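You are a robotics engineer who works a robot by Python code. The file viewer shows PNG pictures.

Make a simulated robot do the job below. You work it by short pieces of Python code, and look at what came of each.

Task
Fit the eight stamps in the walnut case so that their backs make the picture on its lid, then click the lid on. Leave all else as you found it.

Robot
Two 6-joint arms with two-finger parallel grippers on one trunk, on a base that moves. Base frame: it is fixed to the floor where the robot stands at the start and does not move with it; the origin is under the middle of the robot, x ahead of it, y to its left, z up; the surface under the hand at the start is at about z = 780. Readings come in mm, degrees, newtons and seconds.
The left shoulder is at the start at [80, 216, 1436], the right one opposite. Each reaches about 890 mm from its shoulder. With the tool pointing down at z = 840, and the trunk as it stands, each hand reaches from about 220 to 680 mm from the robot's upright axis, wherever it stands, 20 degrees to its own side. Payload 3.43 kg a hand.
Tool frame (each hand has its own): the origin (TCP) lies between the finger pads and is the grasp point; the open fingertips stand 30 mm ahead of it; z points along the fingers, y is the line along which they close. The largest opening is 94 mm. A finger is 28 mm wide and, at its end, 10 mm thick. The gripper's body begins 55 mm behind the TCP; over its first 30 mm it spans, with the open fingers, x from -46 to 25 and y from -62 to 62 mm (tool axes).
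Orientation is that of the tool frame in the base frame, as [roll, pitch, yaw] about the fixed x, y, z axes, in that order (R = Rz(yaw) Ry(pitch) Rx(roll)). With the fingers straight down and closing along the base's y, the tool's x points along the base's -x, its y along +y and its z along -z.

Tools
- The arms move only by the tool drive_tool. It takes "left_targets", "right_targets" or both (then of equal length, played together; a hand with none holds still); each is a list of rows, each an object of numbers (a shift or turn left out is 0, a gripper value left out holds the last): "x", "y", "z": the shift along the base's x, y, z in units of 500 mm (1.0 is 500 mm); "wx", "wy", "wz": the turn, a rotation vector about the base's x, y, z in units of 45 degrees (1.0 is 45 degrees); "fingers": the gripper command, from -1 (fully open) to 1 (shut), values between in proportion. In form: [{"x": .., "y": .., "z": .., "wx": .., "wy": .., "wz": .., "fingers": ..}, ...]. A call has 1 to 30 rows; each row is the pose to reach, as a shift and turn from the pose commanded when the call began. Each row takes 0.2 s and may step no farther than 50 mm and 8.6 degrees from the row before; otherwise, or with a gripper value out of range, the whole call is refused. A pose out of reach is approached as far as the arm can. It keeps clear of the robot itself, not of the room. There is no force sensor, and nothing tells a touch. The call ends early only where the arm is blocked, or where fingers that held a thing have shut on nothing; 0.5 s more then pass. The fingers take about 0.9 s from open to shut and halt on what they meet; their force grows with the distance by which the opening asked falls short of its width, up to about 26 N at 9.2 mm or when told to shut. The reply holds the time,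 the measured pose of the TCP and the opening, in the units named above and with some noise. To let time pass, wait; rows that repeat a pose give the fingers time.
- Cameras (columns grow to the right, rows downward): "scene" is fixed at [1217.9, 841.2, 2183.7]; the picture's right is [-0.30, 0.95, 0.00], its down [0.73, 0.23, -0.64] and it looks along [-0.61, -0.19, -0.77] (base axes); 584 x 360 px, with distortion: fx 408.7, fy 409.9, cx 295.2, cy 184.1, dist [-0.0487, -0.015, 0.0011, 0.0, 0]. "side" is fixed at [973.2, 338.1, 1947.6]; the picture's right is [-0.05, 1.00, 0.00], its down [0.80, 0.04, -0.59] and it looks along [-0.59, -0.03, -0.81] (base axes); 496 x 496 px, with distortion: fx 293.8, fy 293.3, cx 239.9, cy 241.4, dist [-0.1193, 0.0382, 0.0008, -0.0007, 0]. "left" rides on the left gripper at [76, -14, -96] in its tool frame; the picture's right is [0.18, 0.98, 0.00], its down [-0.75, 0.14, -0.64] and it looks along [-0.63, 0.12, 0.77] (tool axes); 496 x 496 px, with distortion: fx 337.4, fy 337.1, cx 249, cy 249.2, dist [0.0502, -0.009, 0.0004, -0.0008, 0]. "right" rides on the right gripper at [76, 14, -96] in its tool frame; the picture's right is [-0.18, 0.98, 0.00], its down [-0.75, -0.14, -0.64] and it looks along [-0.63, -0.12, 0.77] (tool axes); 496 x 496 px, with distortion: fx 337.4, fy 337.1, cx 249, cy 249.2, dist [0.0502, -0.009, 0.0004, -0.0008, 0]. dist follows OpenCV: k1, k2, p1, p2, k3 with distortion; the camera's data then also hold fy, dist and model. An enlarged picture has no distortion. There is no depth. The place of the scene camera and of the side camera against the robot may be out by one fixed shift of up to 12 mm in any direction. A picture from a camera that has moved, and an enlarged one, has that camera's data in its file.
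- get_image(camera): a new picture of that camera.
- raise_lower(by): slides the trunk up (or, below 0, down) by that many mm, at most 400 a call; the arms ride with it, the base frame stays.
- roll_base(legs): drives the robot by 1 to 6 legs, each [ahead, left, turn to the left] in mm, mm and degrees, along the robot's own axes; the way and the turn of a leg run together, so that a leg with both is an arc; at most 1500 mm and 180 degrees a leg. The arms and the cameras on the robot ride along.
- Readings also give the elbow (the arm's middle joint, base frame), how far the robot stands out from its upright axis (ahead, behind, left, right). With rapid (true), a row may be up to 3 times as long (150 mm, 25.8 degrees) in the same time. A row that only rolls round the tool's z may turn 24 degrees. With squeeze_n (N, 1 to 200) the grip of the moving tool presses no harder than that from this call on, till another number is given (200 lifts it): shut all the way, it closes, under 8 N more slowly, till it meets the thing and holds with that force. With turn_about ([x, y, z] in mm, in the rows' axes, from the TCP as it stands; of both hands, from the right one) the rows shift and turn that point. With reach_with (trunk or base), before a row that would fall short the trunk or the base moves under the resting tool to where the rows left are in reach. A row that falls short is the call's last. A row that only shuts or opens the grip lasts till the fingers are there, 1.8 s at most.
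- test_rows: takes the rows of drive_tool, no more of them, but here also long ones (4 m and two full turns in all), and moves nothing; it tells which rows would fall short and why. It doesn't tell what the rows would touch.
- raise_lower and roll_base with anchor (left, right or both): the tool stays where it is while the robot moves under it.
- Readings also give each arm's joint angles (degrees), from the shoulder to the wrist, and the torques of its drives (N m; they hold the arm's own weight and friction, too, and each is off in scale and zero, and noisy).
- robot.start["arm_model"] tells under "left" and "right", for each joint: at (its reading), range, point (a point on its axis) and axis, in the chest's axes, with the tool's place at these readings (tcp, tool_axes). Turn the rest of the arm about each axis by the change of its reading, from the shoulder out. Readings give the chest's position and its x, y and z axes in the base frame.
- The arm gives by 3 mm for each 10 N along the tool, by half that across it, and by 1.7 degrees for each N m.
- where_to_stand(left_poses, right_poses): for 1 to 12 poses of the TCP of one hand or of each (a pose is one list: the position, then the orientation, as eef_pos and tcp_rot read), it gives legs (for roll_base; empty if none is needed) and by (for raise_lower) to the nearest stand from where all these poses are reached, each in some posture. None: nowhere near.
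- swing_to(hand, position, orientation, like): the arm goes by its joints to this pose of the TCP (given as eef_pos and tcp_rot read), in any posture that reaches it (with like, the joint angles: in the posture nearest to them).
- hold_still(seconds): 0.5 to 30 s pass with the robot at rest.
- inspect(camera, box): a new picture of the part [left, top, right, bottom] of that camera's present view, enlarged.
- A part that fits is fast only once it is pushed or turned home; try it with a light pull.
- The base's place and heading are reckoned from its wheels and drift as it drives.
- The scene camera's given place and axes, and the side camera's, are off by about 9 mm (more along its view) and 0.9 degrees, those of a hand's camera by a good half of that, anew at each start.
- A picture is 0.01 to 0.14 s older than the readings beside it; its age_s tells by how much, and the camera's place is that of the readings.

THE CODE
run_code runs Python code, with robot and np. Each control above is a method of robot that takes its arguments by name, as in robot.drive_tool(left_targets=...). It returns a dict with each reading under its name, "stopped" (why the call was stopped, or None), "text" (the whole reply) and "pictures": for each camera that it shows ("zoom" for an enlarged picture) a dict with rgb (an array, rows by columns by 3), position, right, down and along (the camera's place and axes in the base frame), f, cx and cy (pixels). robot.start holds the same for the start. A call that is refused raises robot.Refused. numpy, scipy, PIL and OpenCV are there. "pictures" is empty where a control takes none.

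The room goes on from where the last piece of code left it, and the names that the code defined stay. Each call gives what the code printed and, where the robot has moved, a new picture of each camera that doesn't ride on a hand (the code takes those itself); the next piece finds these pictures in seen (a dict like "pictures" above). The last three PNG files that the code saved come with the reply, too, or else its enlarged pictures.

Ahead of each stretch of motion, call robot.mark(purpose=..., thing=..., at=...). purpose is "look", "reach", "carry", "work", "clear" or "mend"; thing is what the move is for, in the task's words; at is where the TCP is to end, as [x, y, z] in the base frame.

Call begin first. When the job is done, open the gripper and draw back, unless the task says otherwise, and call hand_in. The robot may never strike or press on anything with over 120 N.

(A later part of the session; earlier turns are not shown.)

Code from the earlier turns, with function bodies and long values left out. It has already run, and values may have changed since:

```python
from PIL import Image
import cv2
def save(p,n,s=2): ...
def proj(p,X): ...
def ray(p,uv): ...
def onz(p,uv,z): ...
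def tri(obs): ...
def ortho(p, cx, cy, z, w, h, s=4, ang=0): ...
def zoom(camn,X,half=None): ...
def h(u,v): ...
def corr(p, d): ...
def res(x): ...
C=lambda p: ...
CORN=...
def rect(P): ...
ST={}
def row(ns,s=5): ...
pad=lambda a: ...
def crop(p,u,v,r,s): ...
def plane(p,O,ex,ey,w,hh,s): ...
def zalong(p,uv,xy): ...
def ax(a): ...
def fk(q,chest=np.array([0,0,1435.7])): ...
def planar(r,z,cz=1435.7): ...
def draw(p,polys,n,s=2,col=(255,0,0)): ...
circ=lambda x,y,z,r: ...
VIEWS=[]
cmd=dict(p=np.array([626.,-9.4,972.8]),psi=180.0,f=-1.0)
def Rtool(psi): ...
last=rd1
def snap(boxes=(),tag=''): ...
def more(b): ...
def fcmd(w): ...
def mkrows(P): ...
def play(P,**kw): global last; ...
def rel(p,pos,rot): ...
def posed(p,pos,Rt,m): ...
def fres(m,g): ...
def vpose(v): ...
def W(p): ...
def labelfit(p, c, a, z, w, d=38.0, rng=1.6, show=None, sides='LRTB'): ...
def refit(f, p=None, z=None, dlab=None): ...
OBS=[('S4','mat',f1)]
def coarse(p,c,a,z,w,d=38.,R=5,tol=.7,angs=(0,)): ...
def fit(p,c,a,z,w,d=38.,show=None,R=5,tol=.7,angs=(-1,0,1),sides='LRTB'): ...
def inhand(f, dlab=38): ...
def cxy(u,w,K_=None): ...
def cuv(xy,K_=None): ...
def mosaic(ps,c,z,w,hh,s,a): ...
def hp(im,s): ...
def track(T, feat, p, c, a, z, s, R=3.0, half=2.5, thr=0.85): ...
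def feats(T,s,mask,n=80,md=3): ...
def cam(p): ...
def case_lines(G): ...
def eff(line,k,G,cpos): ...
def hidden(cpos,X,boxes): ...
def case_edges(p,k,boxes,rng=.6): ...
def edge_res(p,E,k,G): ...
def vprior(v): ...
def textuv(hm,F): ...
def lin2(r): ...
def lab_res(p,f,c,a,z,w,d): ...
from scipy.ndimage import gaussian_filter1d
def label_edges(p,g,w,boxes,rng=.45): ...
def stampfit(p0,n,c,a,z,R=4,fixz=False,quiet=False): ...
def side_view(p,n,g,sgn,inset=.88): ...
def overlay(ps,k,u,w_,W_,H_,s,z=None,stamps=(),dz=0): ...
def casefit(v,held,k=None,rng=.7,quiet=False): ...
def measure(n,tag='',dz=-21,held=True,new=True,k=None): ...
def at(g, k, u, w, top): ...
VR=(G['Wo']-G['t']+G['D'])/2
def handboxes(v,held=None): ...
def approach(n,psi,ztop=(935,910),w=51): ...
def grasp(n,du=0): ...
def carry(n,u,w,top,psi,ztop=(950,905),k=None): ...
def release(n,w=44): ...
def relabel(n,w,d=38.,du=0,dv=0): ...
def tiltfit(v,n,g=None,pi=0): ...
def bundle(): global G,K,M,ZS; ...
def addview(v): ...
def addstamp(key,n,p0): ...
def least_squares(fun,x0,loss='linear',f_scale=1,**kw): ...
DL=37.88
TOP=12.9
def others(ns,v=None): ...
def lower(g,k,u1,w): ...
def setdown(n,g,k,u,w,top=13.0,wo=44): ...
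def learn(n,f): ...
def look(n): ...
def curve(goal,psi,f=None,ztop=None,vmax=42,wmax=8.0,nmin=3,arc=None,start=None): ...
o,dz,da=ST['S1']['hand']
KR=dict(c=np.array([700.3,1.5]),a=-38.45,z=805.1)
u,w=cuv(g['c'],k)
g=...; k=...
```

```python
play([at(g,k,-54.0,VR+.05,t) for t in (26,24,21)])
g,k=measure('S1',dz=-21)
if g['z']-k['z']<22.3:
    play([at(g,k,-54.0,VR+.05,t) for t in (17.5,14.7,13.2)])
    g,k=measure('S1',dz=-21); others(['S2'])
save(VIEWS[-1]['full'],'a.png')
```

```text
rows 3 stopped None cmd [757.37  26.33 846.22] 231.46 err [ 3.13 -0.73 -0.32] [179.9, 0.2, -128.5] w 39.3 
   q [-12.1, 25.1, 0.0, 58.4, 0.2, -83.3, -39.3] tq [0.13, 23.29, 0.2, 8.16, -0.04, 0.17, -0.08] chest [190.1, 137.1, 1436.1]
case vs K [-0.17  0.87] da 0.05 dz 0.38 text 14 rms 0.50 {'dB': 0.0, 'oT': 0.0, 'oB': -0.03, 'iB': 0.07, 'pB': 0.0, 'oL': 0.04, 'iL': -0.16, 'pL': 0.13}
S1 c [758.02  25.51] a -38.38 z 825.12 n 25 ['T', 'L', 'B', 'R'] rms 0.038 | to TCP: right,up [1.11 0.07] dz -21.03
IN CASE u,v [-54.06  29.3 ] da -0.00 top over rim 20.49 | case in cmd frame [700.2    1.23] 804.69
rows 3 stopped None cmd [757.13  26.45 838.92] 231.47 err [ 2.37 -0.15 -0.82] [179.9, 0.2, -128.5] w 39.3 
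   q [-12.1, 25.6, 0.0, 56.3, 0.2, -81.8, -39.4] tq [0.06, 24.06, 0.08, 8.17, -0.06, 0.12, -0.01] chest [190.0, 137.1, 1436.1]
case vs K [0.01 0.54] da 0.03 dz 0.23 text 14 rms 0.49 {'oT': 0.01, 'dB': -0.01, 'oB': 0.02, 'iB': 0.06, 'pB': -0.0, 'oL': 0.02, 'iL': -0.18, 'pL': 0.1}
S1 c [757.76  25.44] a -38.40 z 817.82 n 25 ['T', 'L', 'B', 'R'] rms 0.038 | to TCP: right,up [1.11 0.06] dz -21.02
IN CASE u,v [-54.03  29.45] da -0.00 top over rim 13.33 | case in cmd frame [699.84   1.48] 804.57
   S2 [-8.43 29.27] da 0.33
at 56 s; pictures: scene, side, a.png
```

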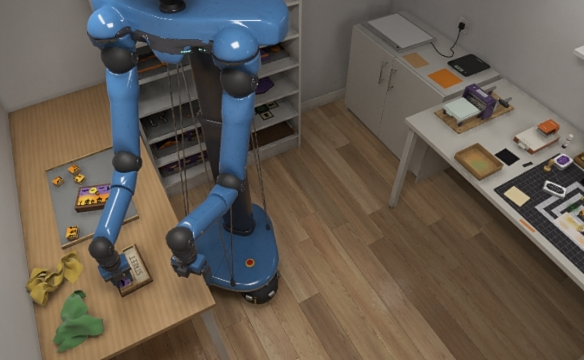

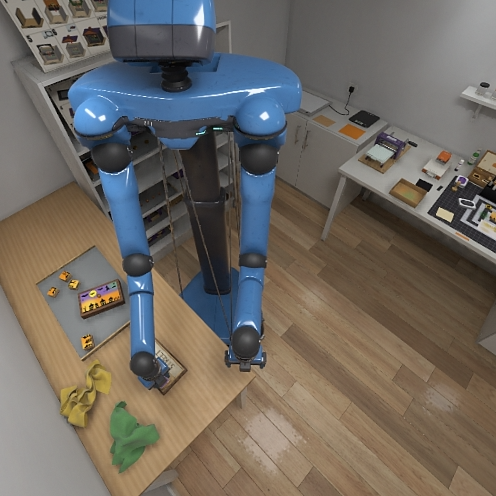

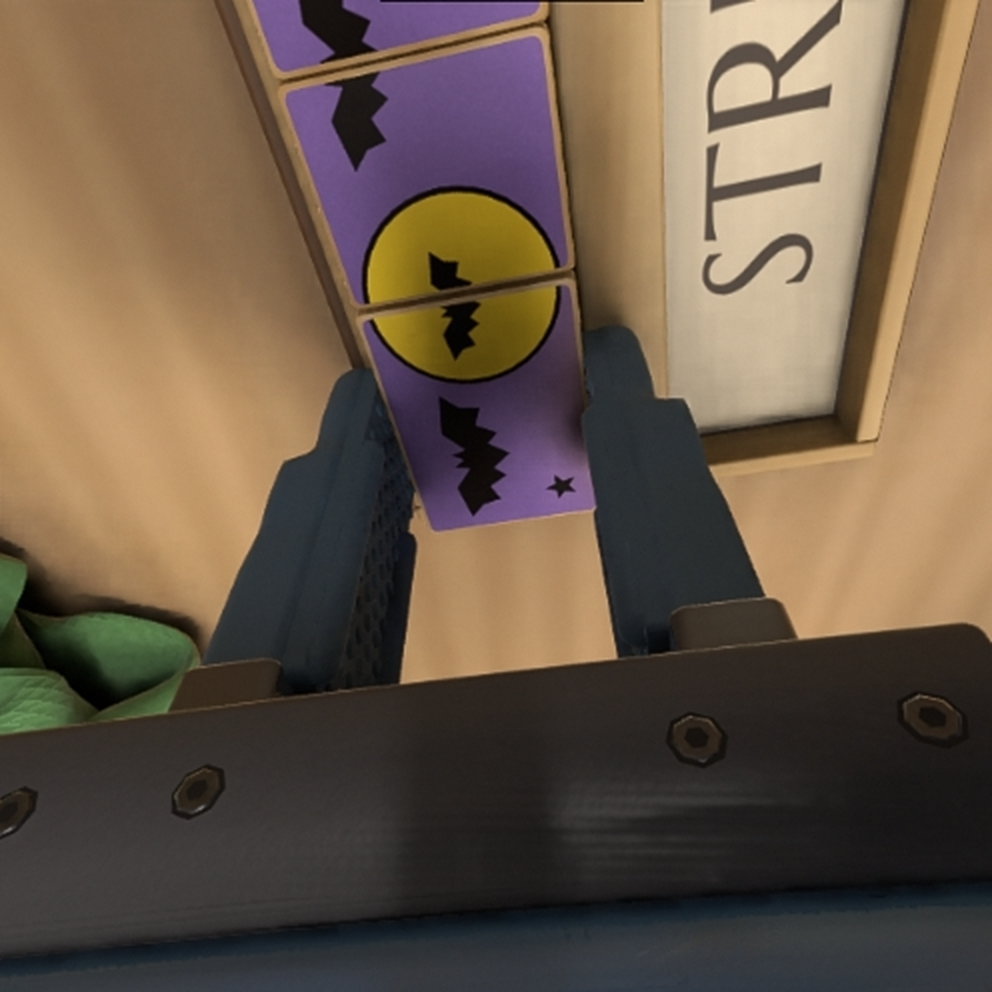

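```python
g,k=release('S1')
for n in ('T1','T2','T3','T4'):
    p,cn=CORN[n]; ST[n].update(rect(onz(C(p),[h(*q) for q in cn],ZS))); print(n,ST[n])
for n in ('S1','S2','S3','S4'):
    p,cn=CORN[n]; print(n,refit([o for o in OBS if o[0]==n][0][2],dlab=DL)['c']-rect(onz(C(p),[h(*q) for q in cn],ZS))['c'])
if abs(g['z']-k['z']-TOP)<1: g=approach('T4',ST['T4']['a']+270,ztop=(935,910))
```

```text
rows 1 stopped None cmd [757.13  26.45 838.92] 231.47 err [ 2.47 -0.35 -1.12] [179.9, 0.1, -128.5] w 43.9 
   q [-12.1, 25.7, 0.0, 56.1, 0.2, -81.7, -39.4] tq [-0.04, 24.34, 0.28, 7.69, -0.04, 0.09, -0.01] chest [190.1, 137.1, 1436.1]
case vs K [0.04 0.53] da 0.02 dz 0.19 text 14 rms 0.52 {'oT': 0.01, 'dB': -0.01, 'oB': 0.03, 'iB': 0.06, 'pB': 0.0, 'oL': 0.02, 'iL': -0.18, 'pL': 0.12}
S1 c [758.13  25.62] a -38.36 z 817.29 n 25 ['T', 'L', 'B', 'R'] rms 0.028 | to TCP: right,up [0.62 0.04] dz -21.25
IN CASE u,v [-54.44  29.64] da 0.05 top over rim 12.85 | case in cmd frame [699.73   1.69] 804.82
T1 {'c': array([ 381.17, -461.61]), 'a': np.float64(84.97918256309553), 'w': np.float64(38.548224402889645), 'd': np.float64(39.43629451479273)}
T2 {'c': array([ 636.43, -305.5 ]), 'a': np.float64(-61.67789693037519), 'w': np.float64(52.27416049249759), 'd': np.float64(39.790656808052674)}
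T3 {'c': array([ 423.69, -549.07]), 'a': np.float64(-13.330207351234503), 'w': np.float64(31.075587807258028), 'd': np.float64(39.77342785994448)}
T4 {'c': array([ 340.42, -522.56]), 'a': np.float64(-18.76682633781786), 'w': np.float64(42.23198652355535), 'd': np.float64(39.83241597179552)}
S1 [0.89 0.65]
S2 [ 0.24 -2.01]
S3 [1.95 1.56]
S4 [ 0.08 -0.43]
[[757.0, 26.0, 853.0, 231.0], [753.0, 21.0, 880.0, 232.0], [732.0, -6.0, 902.0, 233.0], [707.0, -39.0, 911.0, 234.0], [378.0, -473.0, 900.0, 249.0], [354.0, -506.0, 890.0, 251.0], [341.0, -523.0, 874.0, 251.0], [340.0, -524.0, 860.0, 251.0]]
rows 20 stopped None cmd [ 339.62 -524.36  860.  ] 251.23 err [ 1.58 -1.14  0.2 ] [179.9, 0.1, -108.9] w 50.4 
   q [81.1, 15.7, 0.0, 75.0, 0.0, -90.8, -152.2] tq [0.2, 19.82, 0.26, 8.11, -0.13, 0.16, 0.02] chest [190.1, 137.2, 1436.1]
label c [ 340.32 -520.77] a -19.13 w 39.40 d 38.87 rms 0.031 {'L': 23, 'R': 34, 'T': 35, 'B': 32}
{'c': array([ 339.34, -522.6 ]), 'a': np.float64(-19.13142209615774), 'w': np.float64(38.39348677801345), 'd': np.float64(37.88000000003609), 'z': np.float64(814.7019478219084)} to TCP [-1.35  1.9 ]
at 62 s; pictures: scene, side, c.png, a.png, b.png
```

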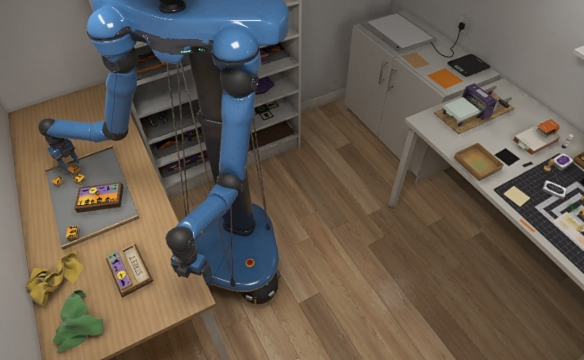

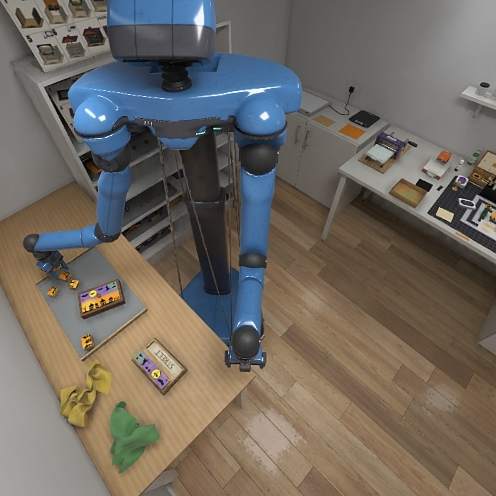

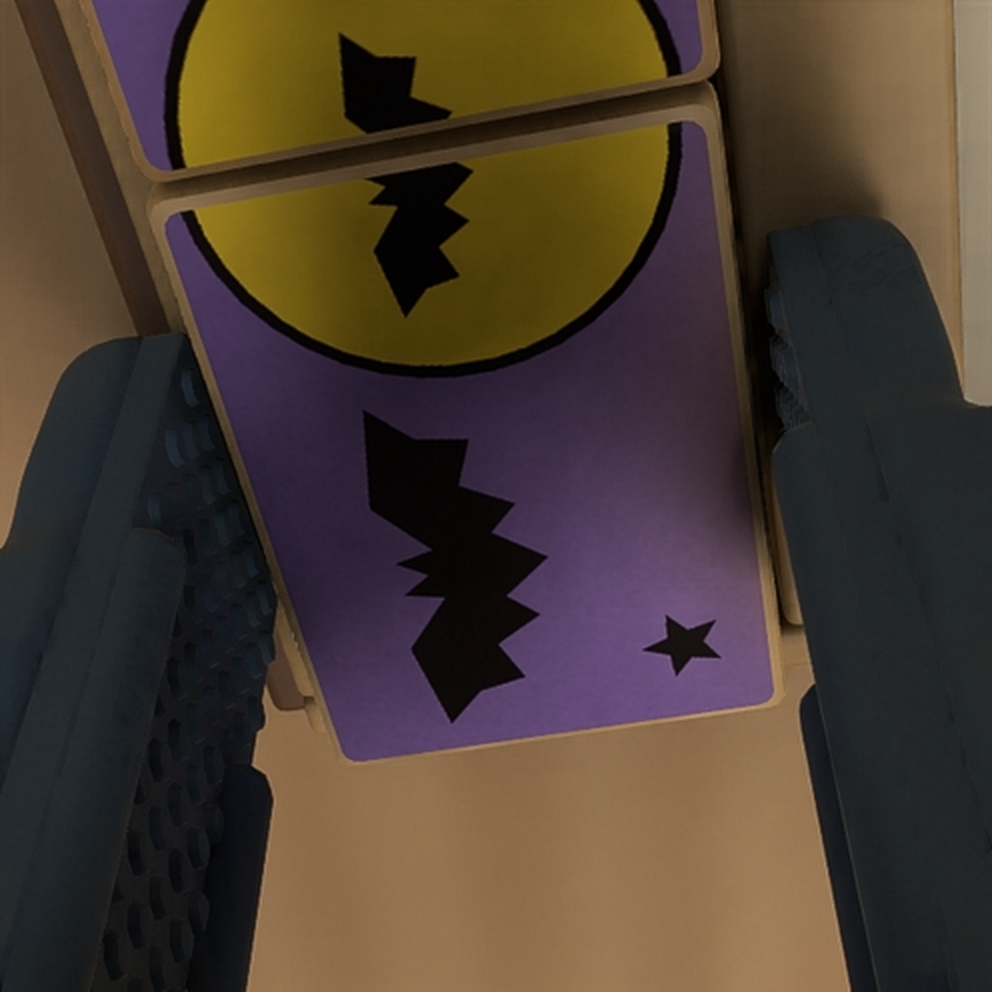

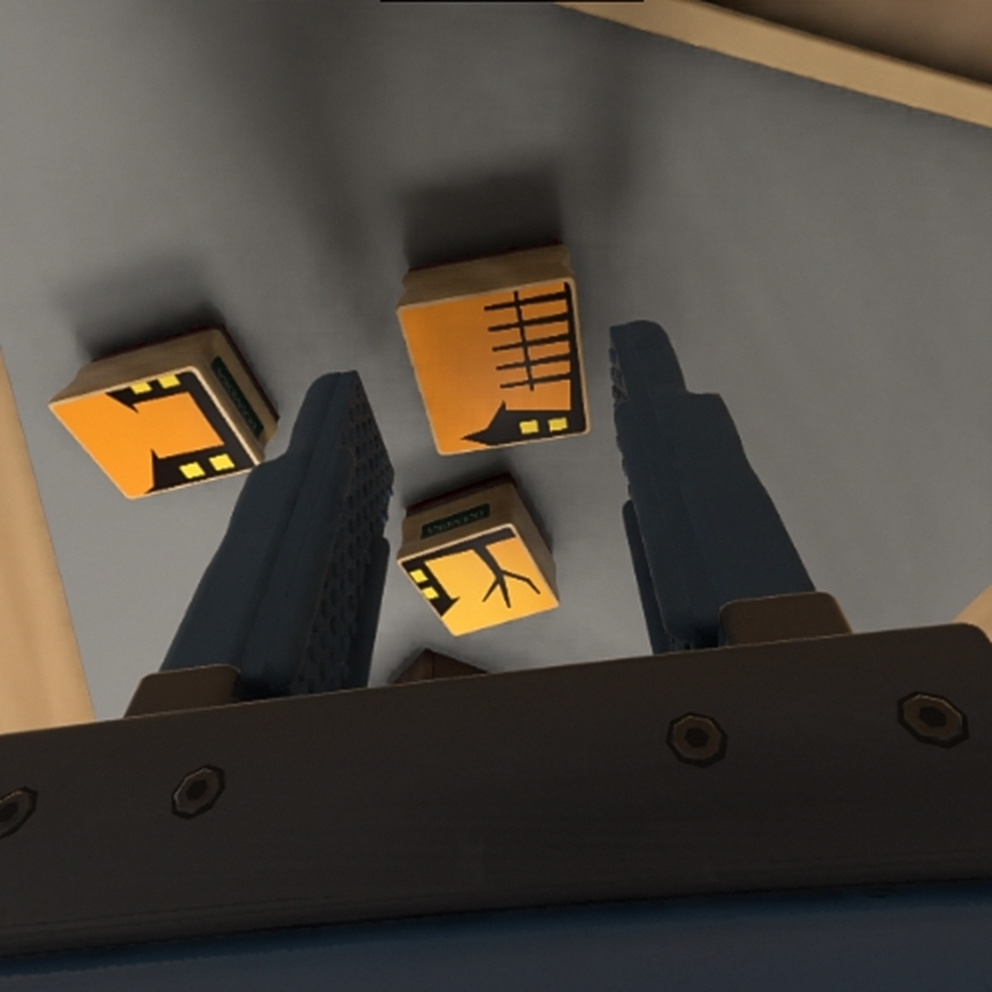

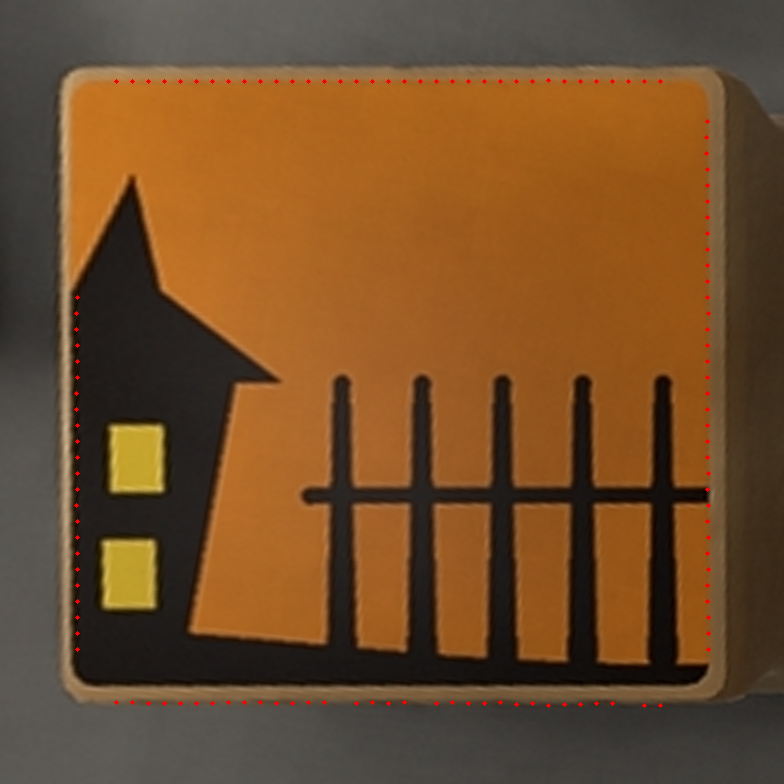

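```python
MODE=['blue']
def label_edges(p,g,w,boxes,rng=.45,d=None):
    d=d or DL; im=cv2.GaussianBlur(p['rgb'].astype(np.float32),(0,0),.6)
    f=np.log(im+12); ch=np.dstack([f[...,0]-f[...,1],f[...,1]-f[...,2],im[...,2]]); out={}
    blue=not any(abs(w-ST[n]['lw'])<1e-9 for n in ('S1','S2','S3','S4'))
    for k,da in (('T',0),('L',90),('B',180),('R',-90)):
        half,ln=(w/2,d/2) if k in 'LR' else (d/2,w/2); e=ax(g['a']+da); td=ax(g['a']+da+90); ts=np.arange(-ln+2.2,ln-2.1,.8)
        X=np.r_[g['c'],g['z']]+half*e+ts[:,None]*td; q=proj(p,X); ok=~hidden(np.array(p['position']),X,boxes)&(q.min(1)>6)&(q[:,0]<im.shape[1]-6)&(q[:,1]<im.shape[0]-6)
        if ok.sum()<5: continue
        X=X[ok]; off=np.arange(-rng-.1,rng+.11,.02); pr=0
        for dt in (-.3,0,.3):
            q=proj(p,(X[:,None]+off[None,:,None]*e+dt*td).reshape(-1,3)).astype(np.float32).reshape(len(X),-1,2); pr=pr+cv2.remap(ch,q[...,0],q[...,1],cv2.INTER_CUBIC)
        gr=gaussian_filter1d(pr,3,axis=1,order=1,mode='nearest'); gr=gr[...,2] if blue else np.linalg.norm(gr[...,:2],axis=2); o=off[gr.argmax(1)]
        good=(abs(o-np.median(o))<.12)&(abs(o)<rng)
        if good.sum()>=5 and good.mean()>.4: out[k]=proj(p,(X+o[:,None]*e)[good])
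    return out
def relabel(n,c=None,a=None,w=None):
    v=VIEWS[-1]; f=v.get('f',{}); p=W(v['pics'][0]); g=dict(c=f['c'] if c is None else c,a=a or f['a'],w=w or f['w'],d=38.,z=ZS)
    for rng in (1.3,.6,.4):
        f=dict(g,p=p,uv=label_edges(p,g,g['w'],[],rng,g['d'])); g=refit(f)
    f.update(g); v['f']=f; im=ortho(p,*g['c'],ZS,round(g['w']+10),48,16,g['a']).copy()
    for uv in f['uv'].values():
        for u,t in cuv(onz(p,uv,ZS),g): cv2.circle(im,(int(round(im.shape[1]/2+u*16)),int(round(384-t*16))),2,(0,90,255),-1)
    Image.fromarray(im).save('b.png'); g=refit(f,dlab=DL); print(g,{k:len(u) for k,u in f['uv'].items()},'to TCP',g['c']-v['fit'][0][:2]); return g
def look(n):
    v=snap([(135,80,355,300),(0,0,496,330)],n+' hover'); v['fit']=vprior(v); save(v['full'],'a.png'); p=W(v['pics'][0])
    c,a,w,d=coarse(p,ST[n]['c'],ST[n]['a'],ZS,ST[n]['w']-2.1,37.9,5,.8,(-3,-2,-1,0,1,2,3)); return relabel(n,c,a,w)
g=relabel('T4')
if abs(g['z']-ZS)<1.2 and len(VIEWS[-1]['f']['uv'])==4: grasp('T4')
```

```text
{'c': array([ 340.96, -520.72]), 'a': np.float64(-19.05563868720888), 'w': np.float64(39.91945982765871), 'd': np.float64(37.87999999999932), 'z': np.float64(810.9786400015151)} {'T': 45, 'L': 41, 'B': 45, 'R': 42} to TCP [0.27 3.78]
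rows 5 stopped None cmd [ 339.89 -520.58  833.  ] 250.99 err [2.51 0.08 0.5 ] [179.9, 0.0, -108.9] w 39.3 
   q [80.8, 15.7, 0.0, 70.2, -0.1, -86.0, -151.9] tq [0.54, 20.32, 0.35, 7.82, 0.01, 0.03, -0.08] chest [189.6, 137.2, 1436.1]
T4 c [ 341.78 -521.14] a -18.74 z 811.05 n 24 ['T', 'L', 'B', 'R'] rms 0.020 | to TCP: right,up [0.64 0.06] dz -21.98
(array([0.64, 0.06]), np.float64(-21.981848090987796), np.float64(0.2710689739221266)) width 41.96945982765871
at 64 s; pictures: scene, side, b.png, a.png
```

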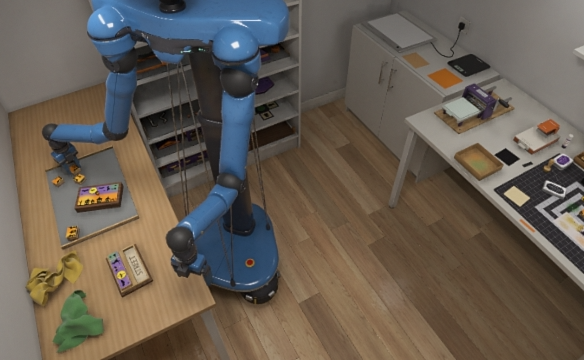

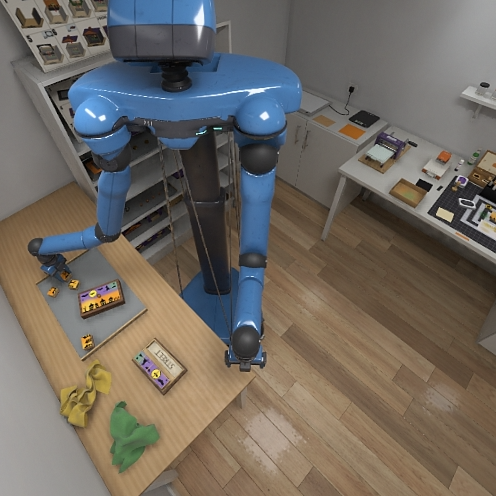

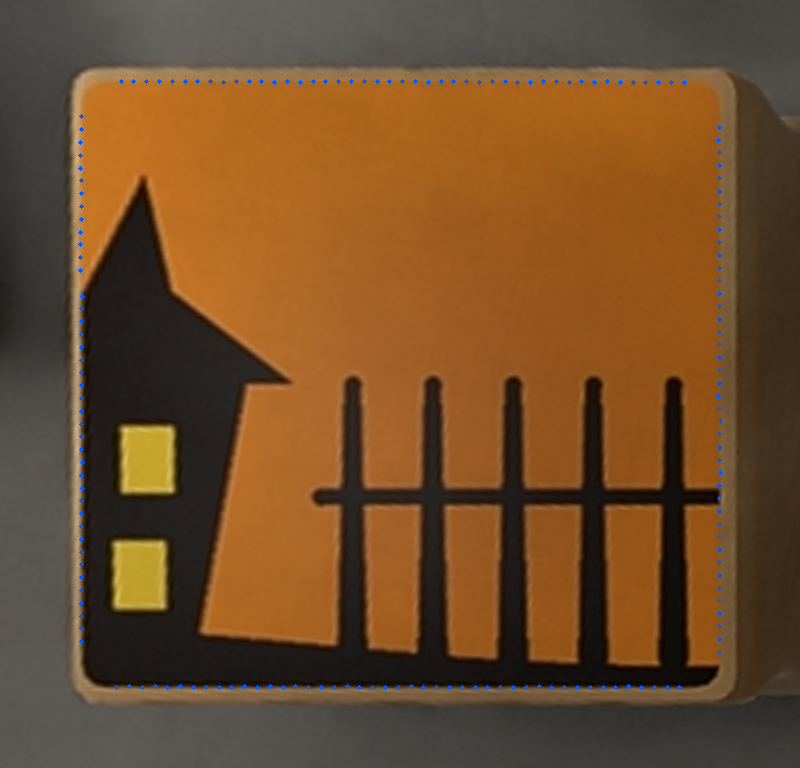

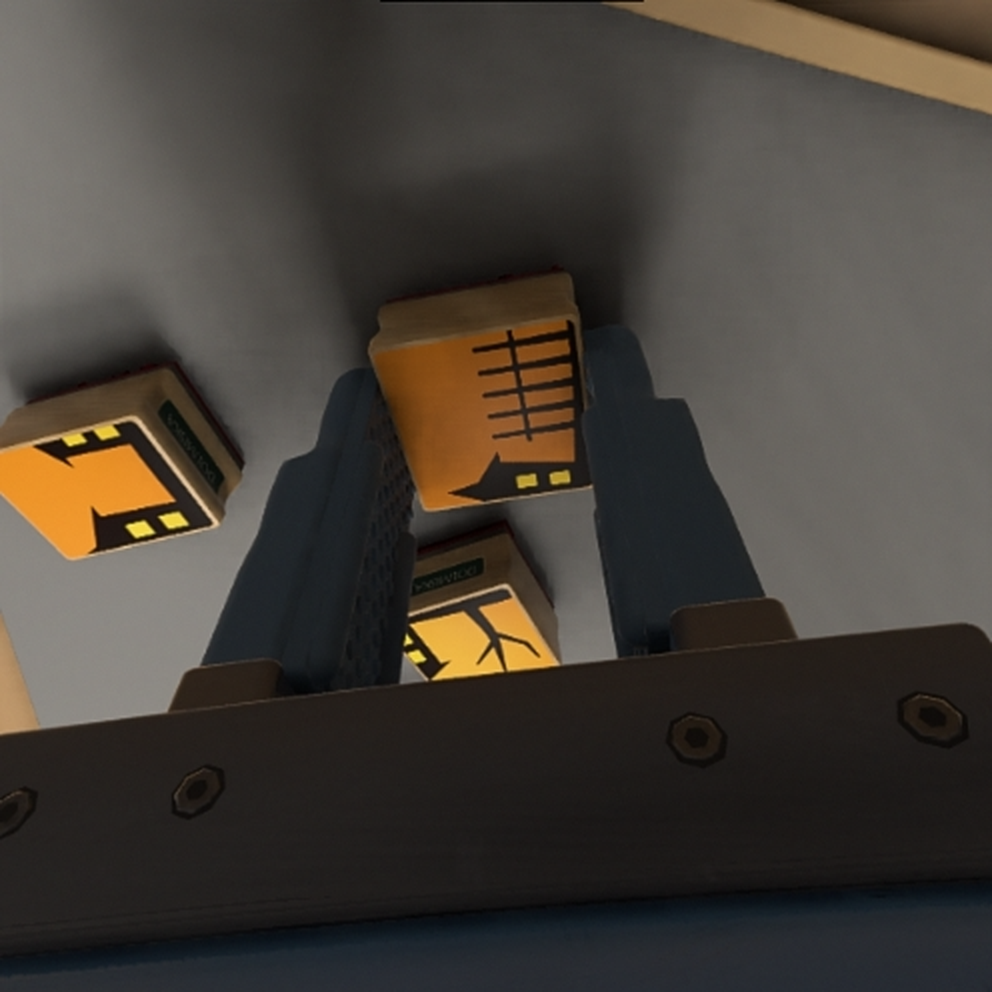

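```python
KR['c']=np.array([700.2,1.2]); KC=KR
g,k=carry('T4',58.5,-VR,28,231.6,ztop=(955,905)); others(['S4','S3']); tiltfit(VIEWS[-1],'T4')
Image.fromarray(overlay([W(p) for p in VIEWS[-1]['pics']],k,40,0,130,130,8)).save('b.png')
```

```text
[[340.0, -521.0, 847.0, 251.0], [342.0, -519.0, 875.0, 251.0], [358.0, -502.0, 908.0, 250.0], [385.0, -474.0, 922.0, 249.0], [634.0, -48.0, 890.0, 232.0], [641.0, -28.0, 873.0, 231.0], [641.0, -26.0, 859.0, 231.0], [641.0, -26.0, 855.0, 231.0]]
rows 19 stopped None cmd [641.47 -26.05 855.08] 231.33 err [ 2.43  0.45 -0.18] [-180.0, 0.0, -128.9] w 39.3 
   q [-8.1, 3.2, 0.0, 90.4, -0.1, -93.7, -43.1] tq [0.06, 13.89, 0.2, 8.3, -0.07, 0.13, -0.07] chest [189.9, 136.9, 1436.1]
case vs K [ 0.02 -0.13] da 0.09 dz 0.62 text 11 rms 0.73 {'dT': -0.18, 'oB': 0.07, 'dB': -0.18, 'qB': 0.03, 'iR': -0.08, 'oR': 0.08}
T4 c [642.13 -26.78] a -38.75 z 832.92 n 24 ['T', 'L', 'B', 'R'] rms 0.029 | to TCP: right,up [0.69 0.14] dz -22.01
IN CASE u,v [ 58.67 -28.13] da -0.41 top over rim 28.05 | case in cmd frame [699.6    1.89] 805.02
   S4 [69.32 28.27] da 0.11
   S3 [32.2 28.9] da 0.06
T4  27 shift r,u,z [ 0.05 -0.01  0.09] tilt about right, up(+ = right side down), yaw [ 0.22 -0.13 -0.05] rms 0.019
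at 68 s; pictures: scene, side, a.png, b.png
```

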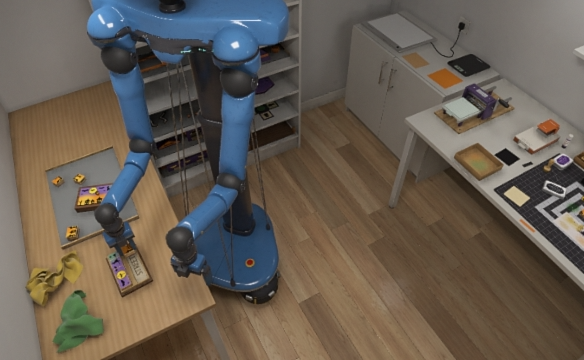

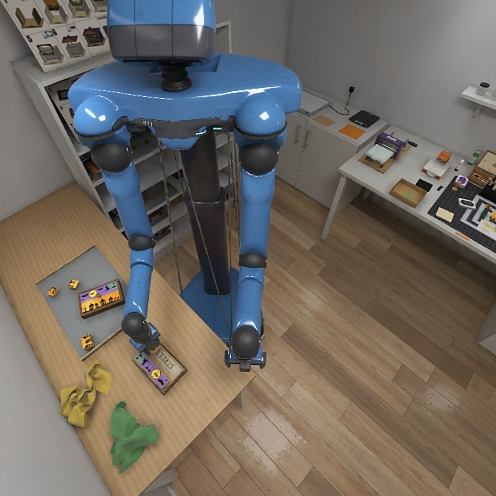

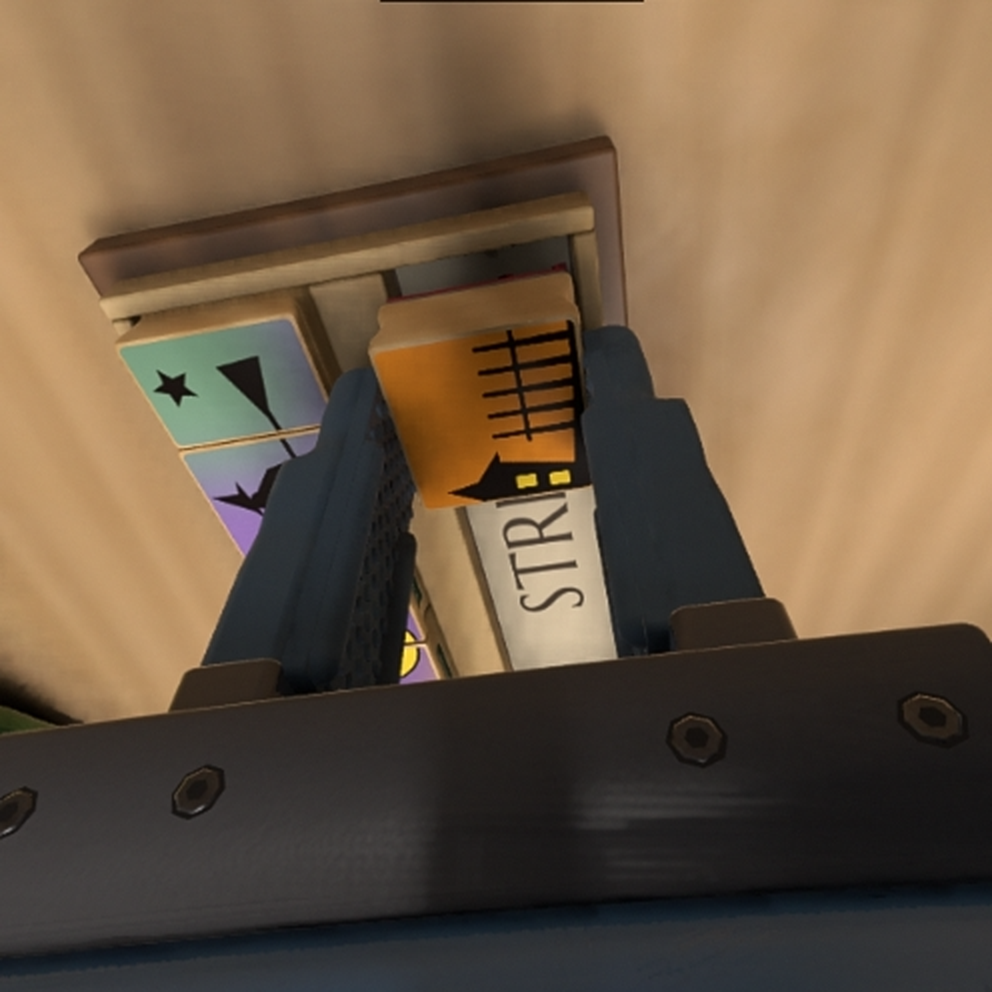

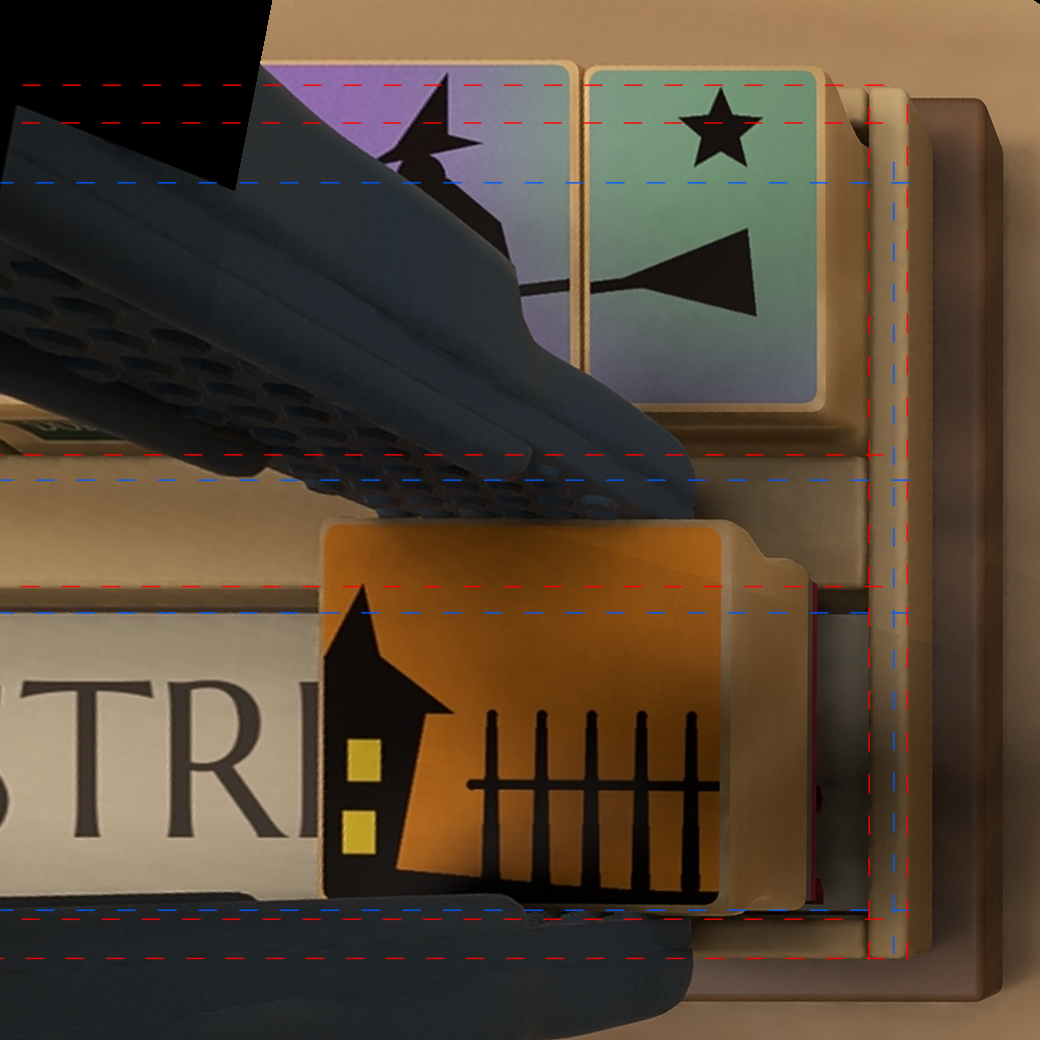

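```python
def insert(n,g,k,u1,w,bias=-.25,ua=None):
    u0=cuv(g['c'],k)[0]; t0=g['z']-k['z']; dz=ST[n]['hand'][1]; ua=u0+.3*(u1-u0) if ua is None else ua
    P=np.array([at(g,k,ua,w+bias,t) for t in (t0-1.5,24.5,21)]); P[:,3]=cmd['psi']+.6*(P[:,3]-cmd['psi']); play(P)
    g,k=measure(n,dz=dz,k=k)
    if g['z']-k['z']<22.4:
        u0,w0=cuv(g['c'],k); P=np.array([at(g,k,u0+(u1-u0)*s,(w+w0)/2,t) for s,t in ((.3,17.5),(.7,14.8),(1,13.4))]); P[:,3]=cmd['psi']; play(P)
        g,k=measure(n,dz=dz,k=k)
    save(VIEWS[-1]['full'],'a.png'); return g,k
g,k=insert('T4',g,k,62.6,-VR)
```

```text
rows 3 stopped None cmd [639.86 -26.28 848.03] 231.58 err [ 1.84 -0.22 -0.33] [-179.9, -0.2, -128.3] w 39.3 
   q [-8.2, 3.0, 0.0, 89.3, -0.1, -92.4, -43.5] tq [-0.02, 14.86, 0.25, 8.08, -0.07, 0.13, 0.0] chest [190.1, 137.1, 1436.1]
case vs K [0.03 0.94] da 0.15 dz 0.75 text 12 rms 1.00 {'oB': 0.03, 'dB': -0.22, 'qB': 0.01, 'oR': -0.03, 'iR': 0.29}
T4 c [641.34 -26.87] a -38.17 z 825.37 n 24 ['T', 'L', 'B', 'R'] rms 0.033 | to TCP: right,up [0.67 0.14] dz -22.09
IN CASE u,v [ 59.19 -29.82] da 0.11 top over rim 20.37 | case in cmd frame [699.63   1.1 ] 805.58
rows 3 stopped None cmd [638.07 -29.22 841.07] 231.58 err [ 2.03  0.52 -0.17] [-180.0, 0.1, -128.3] w 39.3 
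   q [-7.7, 2.7, 0.0, 88.6, 0.0, -91.3, -44.0] tq [-0.17, 11.84, 0.24, 7.52, -0.34, -0.11, 0.07] chest [190.1, 137.4, 1436.1]
case vs K [ 0.   -0.15] da 0.31 dz 0.97 text 15 rms 0.58 {'dB': -0.23, 'qB': 0.02, 'oR': 0.02}
T4 c [639.29 -28.83] a -38.14 z 819.70 n 24 ['T', 'L', 'B', 'R'] rms 0.028 | to TCP: right,up [0.72 0.15] dz -21.89
IN CASE u,v [ 61.94 -29.31] da -0.03 top over rim 14.47 | case in cmd frame [699.03   0.77] 804.71
at 70 s; pictures: scene, side, a.png
```

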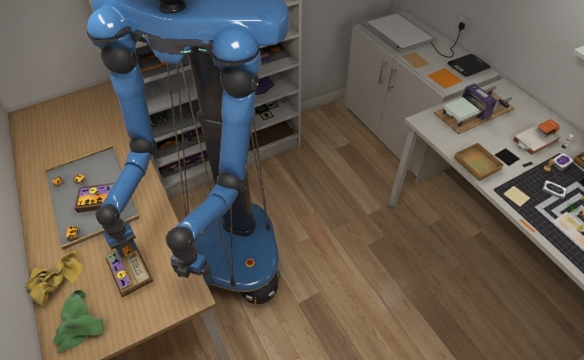

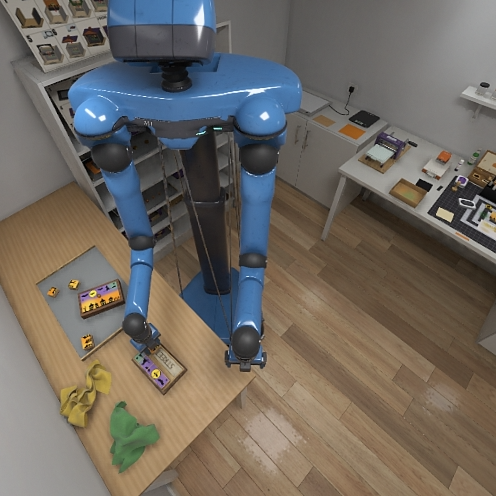

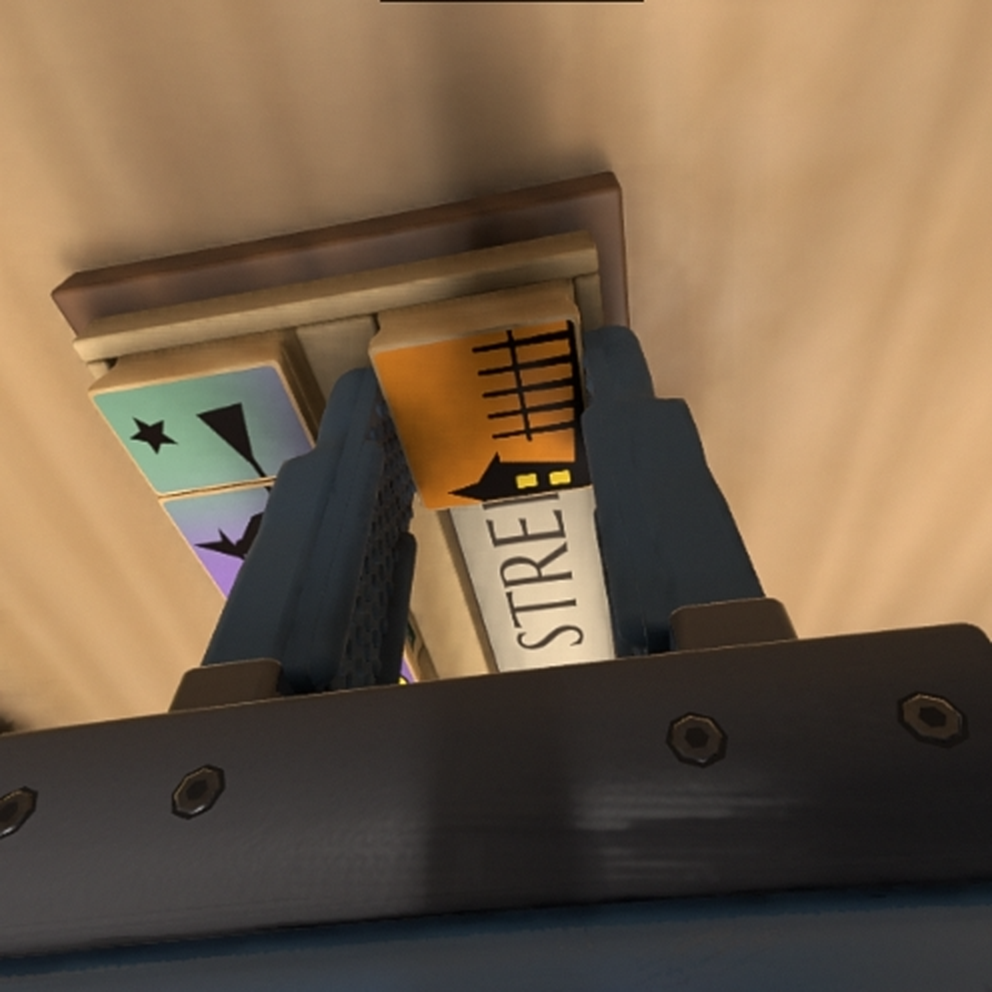

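```python
others(['S4','S3'])
g,k=setdown('T4',g,k,61.8,-29.2,13.3)
others(['S4','S3']); tiltfit(VIEWS[-1],'T4'); save(VIEWS[-1]['full'],'a.png')
```

```text
S4 [69.17 28.27] da 0.21
   S3 [32.04 28.8 ] da 0.06
rows 1 stopped None cmd [638.24 -29.17 839.9 ] 231.58 err [ 0.56  1.27 -0.1 ] [-179.9, 0.1, -128.3] w 39.3 
   q [-7.8, 2.6, 0.0, 88.5, -0.1, -91.0, -44.0] tq [0.41, 11.85, 0.2, 6.82, -0.28, -0.33, 0.05] chest [190.2, 137.4, 1436.1]
rows 1 stopped None cmd [638.24 -29.17 839.9 ] 231.58 err [ 2.96 -0.73 -0.6 ] [-179.9, 0.1, -128.3] w 44.4 
   q [-7.8, 2.7, 0.0, 88.2, -0.1, -90.9, -43.9] tq [0.05, 14.34, 0.23, 8.46, -0.05, 0.02, -0.06] chest [190.0, 137.1, 1436.1]
case vs K [1.36 1.02] da 0.21 dz 0.30 text 16 rms 0.79 {'dB': -0.21, 'pB': 0.05, 'qB': 0.01, 'oR': 0.0, 'iR': 0.31}
T4 c [639.27 -30.36] a -38.20 z 817.10 n 24 ['T', 'L', 'B', 'R'] rms 0.016 | to TCP: right,up [0.76 0.11] dz -22.01
IN CASE u,v [ 61.85 -29.43] da 0.01 top over rim 12.55 | case in cmd frame [699.24   0.55] 805.34
   S4 [69.12 28.43] da 0.24
   S3 [32.02 28.88] da 0.16
T4  30 shift r,u,z [ 0. -0.  0.] tilt about right, up(+ = right side down), yaw [ 0.03 -0.01 -0.01] rms 0.016
at 72 s; pictures: scene, side, c.png, a.png
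```

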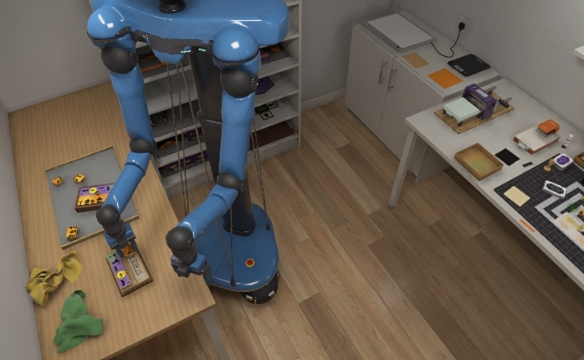

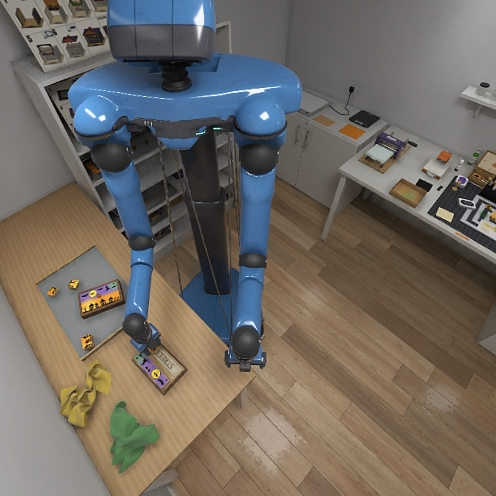

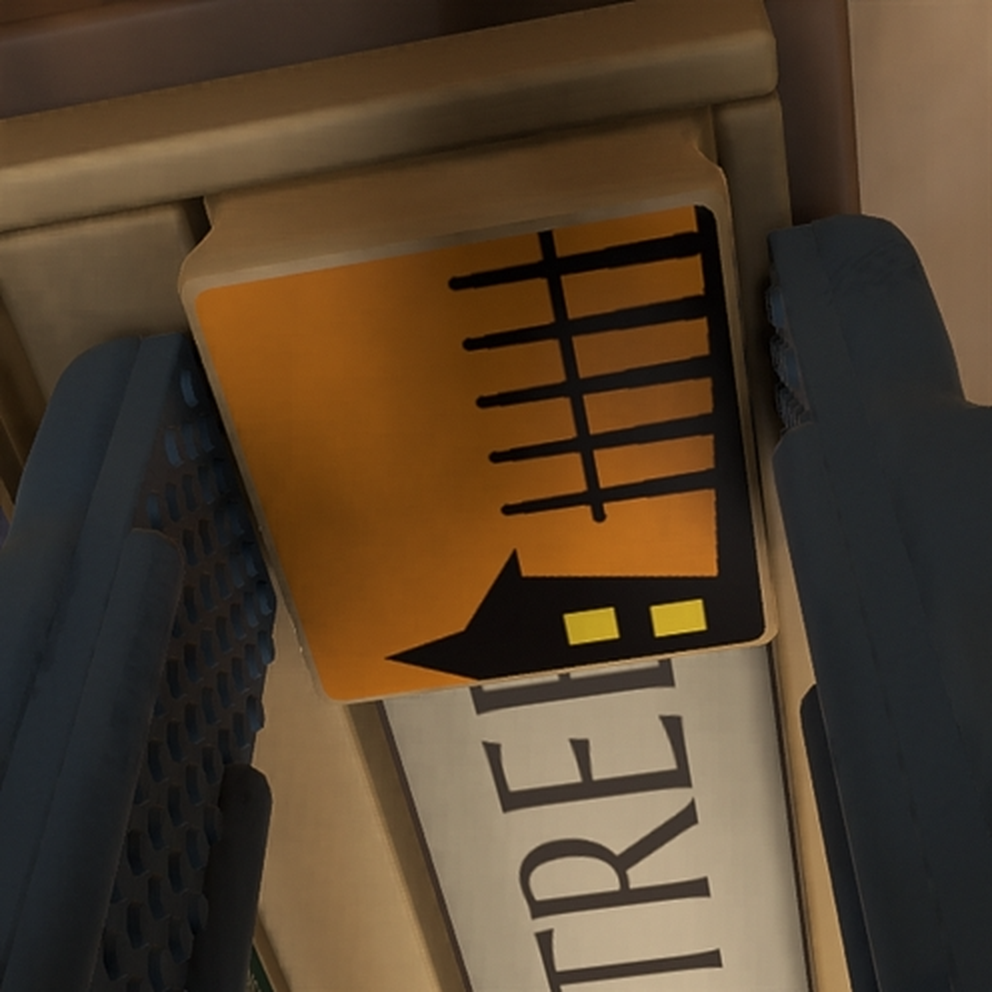

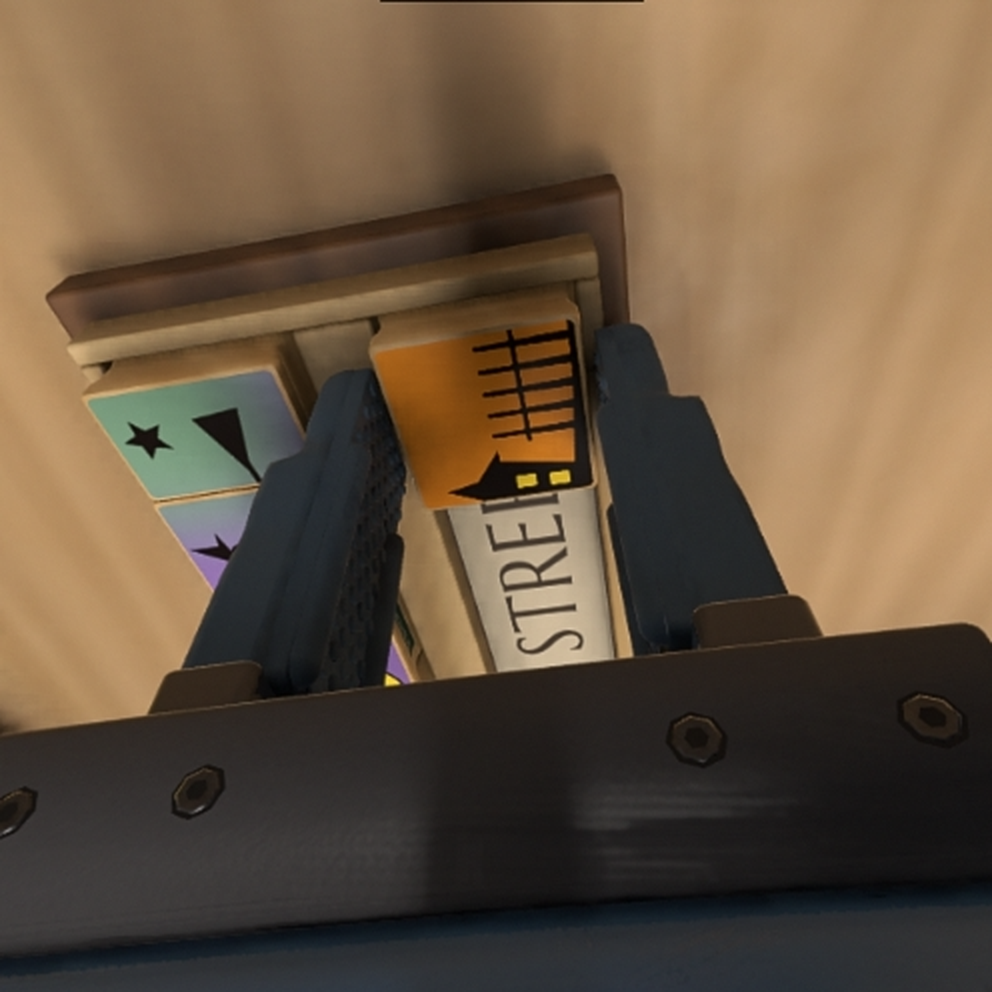

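```python
g=approach('T3',ST['T3']['a']+270,ztop=(935,910))
if g and abs(g['z']-ZS)<1.2 and len(VIEWS[-1]['f']['uv'])==4 and abs(g['w']+2-ST['T3']['w'])<1: grasp('T3')
```

```text
[[638.0, -29.0, 853.0, 232.0], [636.0, -34.0, 879.0, 232.0], [625.0, -61.0, 903.0, 233.0], [610.0, -97.0, 912.0, 235.0], [445.0, -498.0, 900.0, 254.0], [430.0, -533.0, 891.0, 256.0], [423.0, -550.0, 873.0, 257.0], [423.0, -551.0, 860.0, 257.0]]
rows 18 stopped None cmd [ 422.89 -550.87  860.  ] 256.67 err [ 1.21  1.57 -0.2 ] [-179.9, 0.0, -103.4] w 50.3 
   q [72.0, 23.8, 0.0, 63.0, 0.1, -86.7, -148.6] tq [-0.07, 24.43, 0.11, 7.89, -0.06, 0.04, -0.1] chest [190.0, 137.2, 1436.1]
{'c': array([ 424.87, -546.68]), 'a': np.float64(-13.322879805524078), 'w': np.float64(29.901707796757705), 'd': np.float64(37.87999999999713), 'z': np.float64(810.829813935991)} {'T': 32, 'L': 42, 'B': 32, 'R': 32} to TCP [0.53 2.9 ]
rows 5 stopped None cmd [ 423.42 -547.97  832.54] 256.73 err [ 2.58  0.77 -0.44] [180.0, 0.1, -103.4] w 39.4 
   q [71.8, 24.8, 0.0, 56.4, 0.1, -81.2, -148.4] tq [-0.16, 24.24, 0.2, 7.5, -0.05, 0.12, -0.01] chest [189.9, 137.0, 1436.1]
T3 c [ 425.27 -547.5 ] a -13.36 z 812.14 n 9 ['T', 'L', 'R'] rms 0.018 | to TCP: right,up [-0.06  0.13] dz -20.57
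(array([-0.06,  0.13]), np.float64(-20.567672895434953), np.float64(-0.08199441863308721)) width 31.951707796757706
at 79 s; pictures: scene, side, b.png, a.png
```

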